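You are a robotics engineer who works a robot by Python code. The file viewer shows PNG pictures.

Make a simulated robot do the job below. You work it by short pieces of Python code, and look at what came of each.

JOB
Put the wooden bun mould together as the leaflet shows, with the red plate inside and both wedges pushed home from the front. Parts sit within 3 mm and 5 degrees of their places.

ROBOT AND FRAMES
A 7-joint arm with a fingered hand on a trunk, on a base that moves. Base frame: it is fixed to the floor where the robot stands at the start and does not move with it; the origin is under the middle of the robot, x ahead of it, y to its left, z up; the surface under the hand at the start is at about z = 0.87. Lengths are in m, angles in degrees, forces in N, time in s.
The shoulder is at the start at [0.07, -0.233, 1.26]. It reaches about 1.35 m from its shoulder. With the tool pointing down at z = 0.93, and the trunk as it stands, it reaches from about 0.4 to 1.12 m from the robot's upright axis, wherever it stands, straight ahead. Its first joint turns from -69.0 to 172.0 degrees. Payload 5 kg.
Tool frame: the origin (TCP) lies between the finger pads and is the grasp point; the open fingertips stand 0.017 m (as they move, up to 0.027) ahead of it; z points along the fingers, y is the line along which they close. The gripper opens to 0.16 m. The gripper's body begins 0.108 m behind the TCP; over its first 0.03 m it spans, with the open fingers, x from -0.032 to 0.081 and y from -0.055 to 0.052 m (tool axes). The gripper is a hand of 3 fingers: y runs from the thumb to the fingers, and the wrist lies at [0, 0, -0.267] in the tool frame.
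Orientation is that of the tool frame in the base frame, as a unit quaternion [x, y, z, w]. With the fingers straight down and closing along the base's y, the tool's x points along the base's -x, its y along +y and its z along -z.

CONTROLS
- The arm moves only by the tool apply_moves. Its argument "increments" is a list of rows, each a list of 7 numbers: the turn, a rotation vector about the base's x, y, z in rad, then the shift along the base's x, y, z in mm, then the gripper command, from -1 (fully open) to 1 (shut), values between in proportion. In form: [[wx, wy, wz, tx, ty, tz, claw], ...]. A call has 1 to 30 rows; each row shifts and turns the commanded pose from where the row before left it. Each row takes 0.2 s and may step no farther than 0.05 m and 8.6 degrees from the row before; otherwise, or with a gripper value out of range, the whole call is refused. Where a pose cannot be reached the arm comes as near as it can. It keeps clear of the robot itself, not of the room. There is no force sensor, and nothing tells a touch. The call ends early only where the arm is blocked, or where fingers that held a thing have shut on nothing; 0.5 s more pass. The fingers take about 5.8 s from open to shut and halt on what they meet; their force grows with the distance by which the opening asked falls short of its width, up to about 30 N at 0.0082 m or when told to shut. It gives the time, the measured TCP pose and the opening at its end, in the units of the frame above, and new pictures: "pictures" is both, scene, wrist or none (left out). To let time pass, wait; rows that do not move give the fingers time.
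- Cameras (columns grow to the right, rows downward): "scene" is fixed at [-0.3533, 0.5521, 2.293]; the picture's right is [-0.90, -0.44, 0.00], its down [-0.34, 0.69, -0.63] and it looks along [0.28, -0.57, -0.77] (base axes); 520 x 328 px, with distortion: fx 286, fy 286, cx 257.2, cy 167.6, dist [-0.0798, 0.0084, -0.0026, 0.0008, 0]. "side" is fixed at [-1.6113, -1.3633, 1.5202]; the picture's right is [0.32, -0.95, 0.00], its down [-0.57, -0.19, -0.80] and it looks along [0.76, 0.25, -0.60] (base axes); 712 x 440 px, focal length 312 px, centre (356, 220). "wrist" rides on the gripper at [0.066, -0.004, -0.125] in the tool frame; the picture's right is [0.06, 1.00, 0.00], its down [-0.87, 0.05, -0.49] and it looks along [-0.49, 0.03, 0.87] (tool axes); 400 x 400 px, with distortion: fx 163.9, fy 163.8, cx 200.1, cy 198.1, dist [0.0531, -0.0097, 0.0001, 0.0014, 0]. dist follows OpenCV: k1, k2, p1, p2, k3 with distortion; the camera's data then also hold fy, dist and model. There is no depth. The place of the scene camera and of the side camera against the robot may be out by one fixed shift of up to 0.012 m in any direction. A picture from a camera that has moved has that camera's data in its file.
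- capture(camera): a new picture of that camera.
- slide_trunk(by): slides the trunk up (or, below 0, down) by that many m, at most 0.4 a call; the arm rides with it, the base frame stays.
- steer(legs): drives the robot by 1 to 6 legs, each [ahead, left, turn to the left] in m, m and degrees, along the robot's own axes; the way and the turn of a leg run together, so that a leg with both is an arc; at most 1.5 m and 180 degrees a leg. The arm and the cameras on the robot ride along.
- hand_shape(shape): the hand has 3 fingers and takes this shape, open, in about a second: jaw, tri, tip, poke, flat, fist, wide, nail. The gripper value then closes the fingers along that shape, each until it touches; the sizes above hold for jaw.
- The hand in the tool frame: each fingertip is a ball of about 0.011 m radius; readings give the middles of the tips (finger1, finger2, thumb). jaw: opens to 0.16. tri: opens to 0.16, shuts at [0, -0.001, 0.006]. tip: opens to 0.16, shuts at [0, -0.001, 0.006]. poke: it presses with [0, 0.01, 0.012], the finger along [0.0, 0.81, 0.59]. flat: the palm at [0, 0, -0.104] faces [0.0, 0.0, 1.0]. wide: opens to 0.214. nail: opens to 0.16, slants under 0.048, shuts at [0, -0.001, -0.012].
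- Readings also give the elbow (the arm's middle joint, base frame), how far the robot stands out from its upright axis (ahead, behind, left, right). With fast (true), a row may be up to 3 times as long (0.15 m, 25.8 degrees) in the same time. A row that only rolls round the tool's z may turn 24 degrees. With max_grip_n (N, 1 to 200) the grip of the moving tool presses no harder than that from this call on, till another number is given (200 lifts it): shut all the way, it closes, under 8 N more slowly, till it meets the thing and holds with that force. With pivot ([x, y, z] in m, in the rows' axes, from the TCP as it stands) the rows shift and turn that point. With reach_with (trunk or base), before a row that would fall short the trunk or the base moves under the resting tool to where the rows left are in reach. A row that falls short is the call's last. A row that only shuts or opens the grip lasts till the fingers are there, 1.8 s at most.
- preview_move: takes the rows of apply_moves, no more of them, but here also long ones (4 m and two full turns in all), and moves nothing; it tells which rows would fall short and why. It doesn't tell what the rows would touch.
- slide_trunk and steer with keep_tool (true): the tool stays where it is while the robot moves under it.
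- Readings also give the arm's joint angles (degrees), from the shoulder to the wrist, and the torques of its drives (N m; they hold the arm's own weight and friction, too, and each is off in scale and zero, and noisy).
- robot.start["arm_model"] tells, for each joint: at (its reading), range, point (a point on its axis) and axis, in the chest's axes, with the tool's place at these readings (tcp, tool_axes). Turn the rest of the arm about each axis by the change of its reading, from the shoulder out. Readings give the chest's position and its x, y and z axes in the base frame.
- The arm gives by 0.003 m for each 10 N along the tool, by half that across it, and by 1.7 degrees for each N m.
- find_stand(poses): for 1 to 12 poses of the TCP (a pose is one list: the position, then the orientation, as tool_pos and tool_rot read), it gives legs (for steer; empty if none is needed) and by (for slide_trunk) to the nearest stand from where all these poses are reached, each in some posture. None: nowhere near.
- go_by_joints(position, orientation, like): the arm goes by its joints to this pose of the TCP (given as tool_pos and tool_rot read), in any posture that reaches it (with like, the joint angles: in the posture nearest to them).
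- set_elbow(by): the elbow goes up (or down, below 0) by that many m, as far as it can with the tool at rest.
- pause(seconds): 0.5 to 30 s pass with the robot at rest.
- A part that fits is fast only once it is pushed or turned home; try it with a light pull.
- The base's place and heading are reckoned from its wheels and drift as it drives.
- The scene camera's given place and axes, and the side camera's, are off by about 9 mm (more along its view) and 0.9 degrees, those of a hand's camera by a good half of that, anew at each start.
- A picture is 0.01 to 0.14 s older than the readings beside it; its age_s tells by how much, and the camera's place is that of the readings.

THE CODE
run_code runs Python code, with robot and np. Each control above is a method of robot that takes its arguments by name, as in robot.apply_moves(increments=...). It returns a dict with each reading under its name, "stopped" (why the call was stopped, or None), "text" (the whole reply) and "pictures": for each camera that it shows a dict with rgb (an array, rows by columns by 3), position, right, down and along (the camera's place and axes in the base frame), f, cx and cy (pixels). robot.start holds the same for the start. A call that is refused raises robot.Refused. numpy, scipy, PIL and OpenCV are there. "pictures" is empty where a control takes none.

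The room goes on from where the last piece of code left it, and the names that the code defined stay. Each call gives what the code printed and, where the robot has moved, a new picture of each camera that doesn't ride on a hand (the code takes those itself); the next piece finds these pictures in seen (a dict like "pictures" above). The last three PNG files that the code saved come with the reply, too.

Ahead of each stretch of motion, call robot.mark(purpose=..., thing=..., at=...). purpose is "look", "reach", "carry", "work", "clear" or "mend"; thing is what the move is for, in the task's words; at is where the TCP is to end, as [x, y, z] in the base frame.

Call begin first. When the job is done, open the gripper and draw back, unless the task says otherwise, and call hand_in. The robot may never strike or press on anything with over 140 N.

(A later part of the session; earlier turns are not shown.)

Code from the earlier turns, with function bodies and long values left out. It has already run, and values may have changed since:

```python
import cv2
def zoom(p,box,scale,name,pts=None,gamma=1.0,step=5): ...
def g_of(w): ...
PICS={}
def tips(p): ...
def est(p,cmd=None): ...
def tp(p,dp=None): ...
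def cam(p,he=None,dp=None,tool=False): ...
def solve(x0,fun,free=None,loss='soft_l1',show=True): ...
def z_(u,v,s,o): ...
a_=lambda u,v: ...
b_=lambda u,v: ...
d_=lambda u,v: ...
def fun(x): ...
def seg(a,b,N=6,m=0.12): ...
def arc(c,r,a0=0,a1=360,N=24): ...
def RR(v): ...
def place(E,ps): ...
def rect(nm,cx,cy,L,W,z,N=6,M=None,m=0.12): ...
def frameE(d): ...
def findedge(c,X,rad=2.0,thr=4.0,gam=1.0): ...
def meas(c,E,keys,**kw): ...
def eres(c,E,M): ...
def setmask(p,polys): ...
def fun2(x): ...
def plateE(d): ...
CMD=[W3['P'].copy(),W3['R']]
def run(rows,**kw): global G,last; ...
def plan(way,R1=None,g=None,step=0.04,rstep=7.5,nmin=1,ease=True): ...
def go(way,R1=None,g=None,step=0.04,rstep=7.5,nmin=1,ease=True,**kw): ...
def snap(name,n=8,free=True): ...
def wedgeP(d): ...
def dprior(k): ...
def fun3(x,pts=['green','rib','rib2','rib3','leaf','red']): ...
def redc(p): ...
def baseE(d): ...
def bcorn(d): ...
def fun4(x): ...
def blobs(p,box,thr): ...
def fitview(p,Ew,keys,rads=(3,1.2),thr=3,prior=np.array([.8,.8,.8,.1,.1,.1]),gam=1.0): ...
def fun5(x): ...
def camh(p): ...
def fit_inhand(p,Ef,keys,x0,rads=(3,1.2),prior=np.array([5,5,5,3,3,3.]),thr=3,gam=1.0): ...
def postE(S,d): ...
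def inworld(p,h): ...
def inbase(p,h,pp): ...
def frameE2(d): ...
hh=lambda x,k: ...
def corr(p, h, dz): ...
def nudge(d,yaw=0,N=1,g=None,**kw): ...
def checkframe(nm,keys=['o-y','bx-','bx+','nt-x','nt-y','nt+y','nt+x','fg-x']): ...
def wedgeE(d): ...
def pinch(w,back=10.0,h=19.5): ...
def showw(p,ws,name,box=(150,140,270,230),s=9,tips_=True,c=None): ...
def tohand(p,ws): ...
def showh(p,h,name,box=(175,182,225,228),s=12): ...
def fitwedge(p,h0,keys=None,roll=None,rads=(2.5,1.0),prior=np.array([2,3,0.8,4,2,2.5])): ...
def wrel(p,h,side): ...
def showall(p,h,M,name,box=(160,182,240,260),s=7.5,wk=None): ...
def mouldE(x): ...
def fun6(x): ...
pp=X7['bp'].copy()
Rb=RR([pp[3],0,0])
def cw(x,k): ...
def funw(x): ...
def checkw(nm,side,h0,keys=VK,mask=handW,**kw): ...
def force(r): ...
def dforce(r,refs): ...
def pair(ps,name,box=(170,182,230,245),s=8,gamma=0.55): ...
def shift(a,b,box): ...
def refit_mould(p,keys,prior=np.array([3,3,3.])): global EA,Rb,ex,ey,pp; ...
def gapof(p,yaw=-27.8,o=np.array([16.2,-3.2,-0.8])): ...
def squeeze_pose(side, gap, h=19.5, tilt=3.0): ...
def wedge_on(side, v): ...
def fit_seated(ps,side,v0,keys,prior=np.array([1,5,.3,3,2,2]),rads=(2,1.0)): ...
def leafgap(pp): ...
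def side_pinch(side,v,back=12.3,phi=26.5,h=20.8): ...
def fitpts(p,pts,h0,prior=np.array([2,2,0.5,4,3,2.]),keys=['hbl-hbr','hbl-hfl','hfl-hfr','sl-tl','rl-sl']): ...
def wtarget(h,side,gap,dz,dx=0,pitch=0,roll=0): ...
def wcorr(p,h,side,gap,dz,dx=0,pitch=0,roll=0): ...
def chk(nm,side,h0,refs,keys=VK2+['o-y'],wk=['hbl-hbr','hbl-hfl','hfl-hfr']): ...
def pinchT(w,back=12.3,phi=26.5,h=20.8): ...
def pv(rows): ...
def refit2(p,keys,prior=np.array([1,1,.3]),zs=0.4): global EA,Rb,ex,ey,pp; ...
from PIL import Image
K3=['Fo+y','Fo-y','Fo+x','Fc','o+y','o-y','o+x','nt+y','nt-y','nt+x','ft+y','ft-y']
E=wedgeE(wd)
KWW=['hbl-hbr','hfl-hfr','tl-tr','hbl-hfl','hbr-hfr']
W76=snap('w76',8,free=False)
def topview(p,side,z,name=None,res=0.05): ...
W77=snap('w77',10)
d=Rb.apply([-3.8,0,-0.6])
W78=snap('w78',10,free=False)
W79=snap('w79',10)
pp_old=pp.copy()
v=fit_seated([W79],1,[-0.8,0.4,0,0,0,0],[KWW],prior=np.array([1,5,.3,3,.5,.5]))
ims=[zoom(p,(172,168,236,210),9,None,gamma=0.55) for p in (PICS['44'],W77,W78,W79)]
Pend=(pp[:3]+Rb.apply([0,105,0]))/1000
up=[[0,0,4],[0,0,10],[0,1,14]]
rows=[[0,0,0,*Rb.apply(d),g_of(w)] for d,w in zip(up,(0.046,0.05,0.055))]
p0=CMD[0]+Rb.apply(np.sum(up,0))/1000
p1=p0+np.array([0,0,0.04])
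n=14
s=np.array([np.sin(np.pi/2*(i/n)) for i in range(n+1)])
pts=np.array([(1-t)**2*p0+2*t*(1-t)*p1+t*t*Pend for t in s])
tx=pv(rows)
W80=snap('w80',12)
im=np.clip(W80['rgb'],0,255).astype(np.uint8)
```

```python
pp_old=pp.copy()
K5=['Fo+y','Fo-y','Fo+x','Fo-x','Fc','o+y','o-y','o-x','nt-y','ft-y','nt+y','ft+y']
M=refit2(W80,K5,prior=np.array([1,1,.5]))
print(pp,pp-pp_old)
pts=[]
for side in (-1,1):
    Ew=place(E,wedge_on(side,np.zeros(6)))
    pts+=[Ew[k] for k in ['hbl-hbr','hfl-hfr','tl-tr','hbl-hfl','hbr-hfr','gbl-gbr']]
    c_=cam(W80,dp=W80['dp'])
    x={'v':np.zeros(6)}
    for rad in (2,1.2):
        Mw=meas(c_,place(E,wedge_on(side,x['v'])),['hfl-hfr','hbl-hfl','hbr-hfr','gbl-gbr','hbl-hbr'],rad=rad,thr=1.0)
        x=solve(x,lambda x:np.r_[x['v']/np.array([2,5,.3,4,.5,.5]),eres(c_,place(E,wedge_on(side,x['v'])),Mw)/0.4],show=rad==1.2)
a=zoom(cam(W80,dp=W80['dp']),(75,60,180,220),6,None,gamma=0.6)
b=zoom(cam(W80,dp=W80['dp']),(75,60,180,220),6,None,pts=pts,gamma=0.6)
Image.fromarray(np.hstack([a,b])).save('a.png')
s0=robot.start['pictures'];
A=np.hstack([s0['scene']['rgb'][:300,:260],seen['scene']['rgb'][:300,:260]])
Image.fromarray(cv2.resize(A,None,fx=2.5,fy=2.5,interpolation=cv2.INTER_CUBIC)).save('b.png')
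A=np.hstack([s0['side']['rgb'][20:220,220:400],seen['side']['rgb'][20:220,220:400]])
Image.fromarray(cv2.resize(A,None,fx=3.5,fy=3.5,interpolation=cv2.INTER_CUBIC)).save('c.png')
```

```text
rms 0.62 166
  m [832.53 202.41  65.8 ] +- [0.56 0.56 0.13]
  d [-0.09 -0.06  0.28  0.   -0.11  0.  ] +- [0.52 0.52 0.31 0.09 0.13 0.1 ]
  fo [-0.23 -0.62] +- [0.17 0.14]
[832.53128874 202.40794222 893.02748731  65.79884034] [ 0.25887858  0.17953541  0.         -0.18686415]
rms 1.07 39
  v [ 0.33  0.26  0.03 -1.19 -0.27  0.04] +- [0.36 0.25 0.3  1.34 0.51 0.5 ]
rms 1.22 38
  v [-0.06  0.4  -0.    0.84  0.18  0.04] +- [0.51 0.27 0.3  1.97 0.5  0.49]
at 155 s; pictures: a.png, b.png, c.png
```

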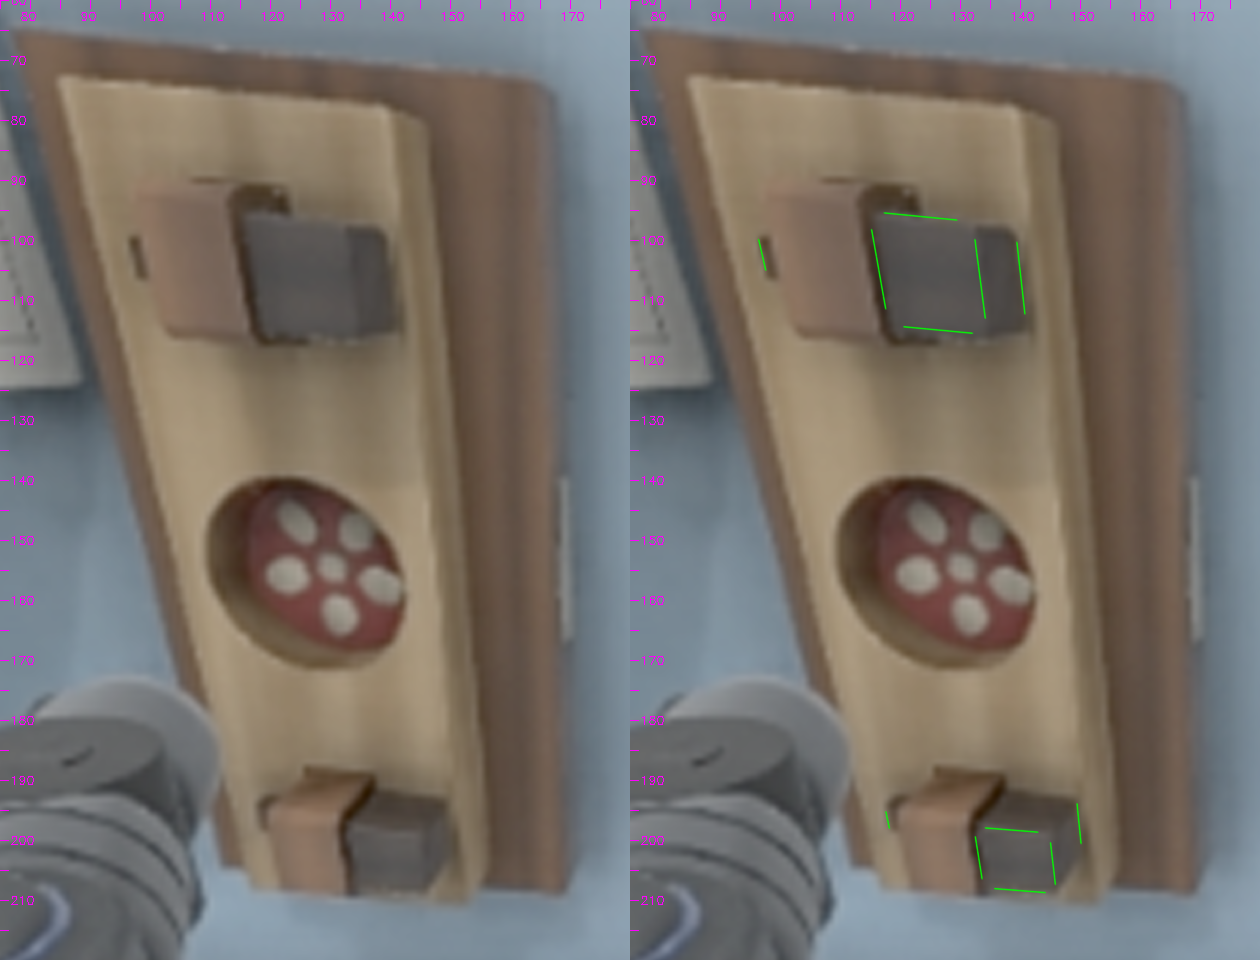

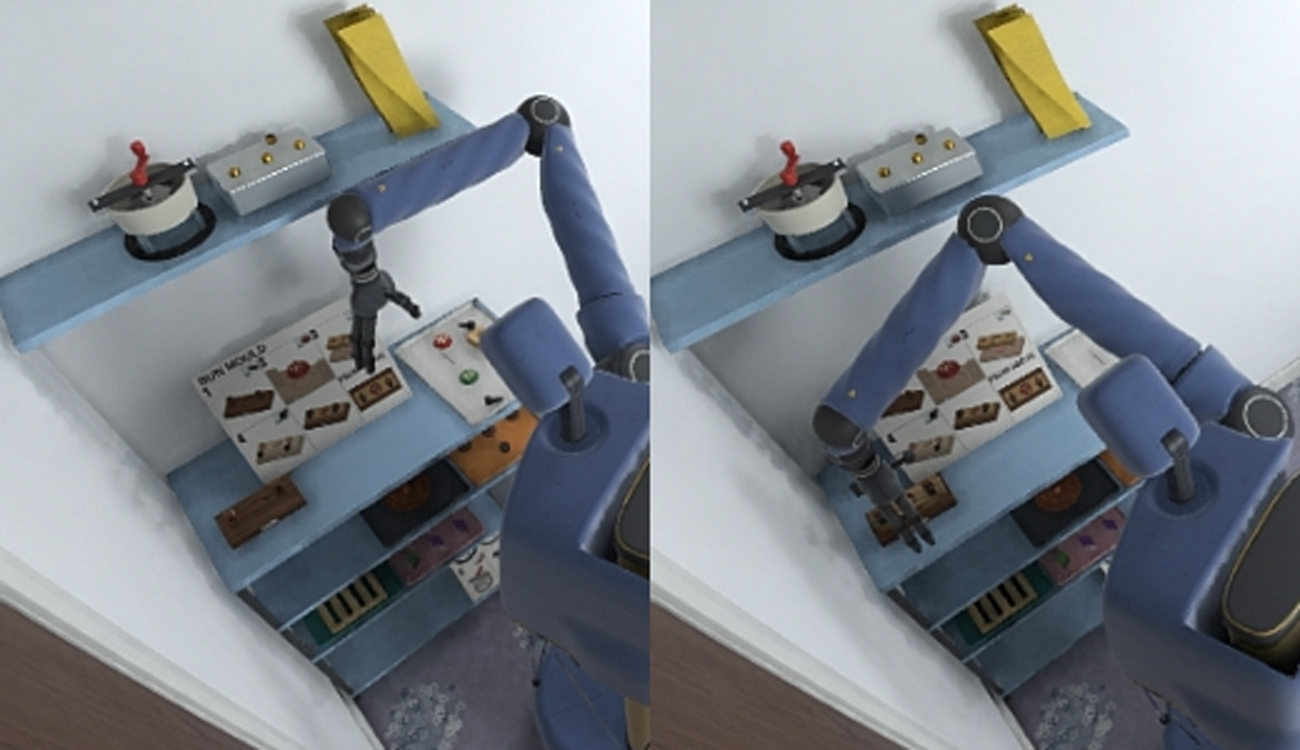

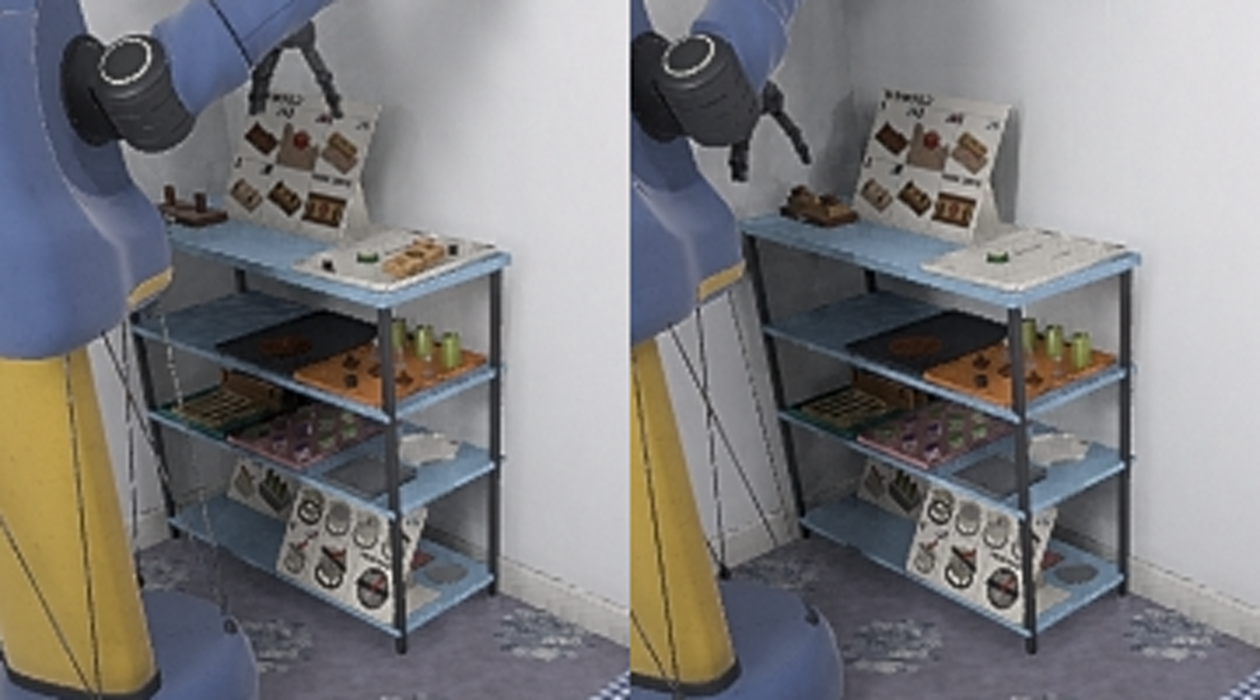

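Request:
hand_in()

```text
Handed in.
```

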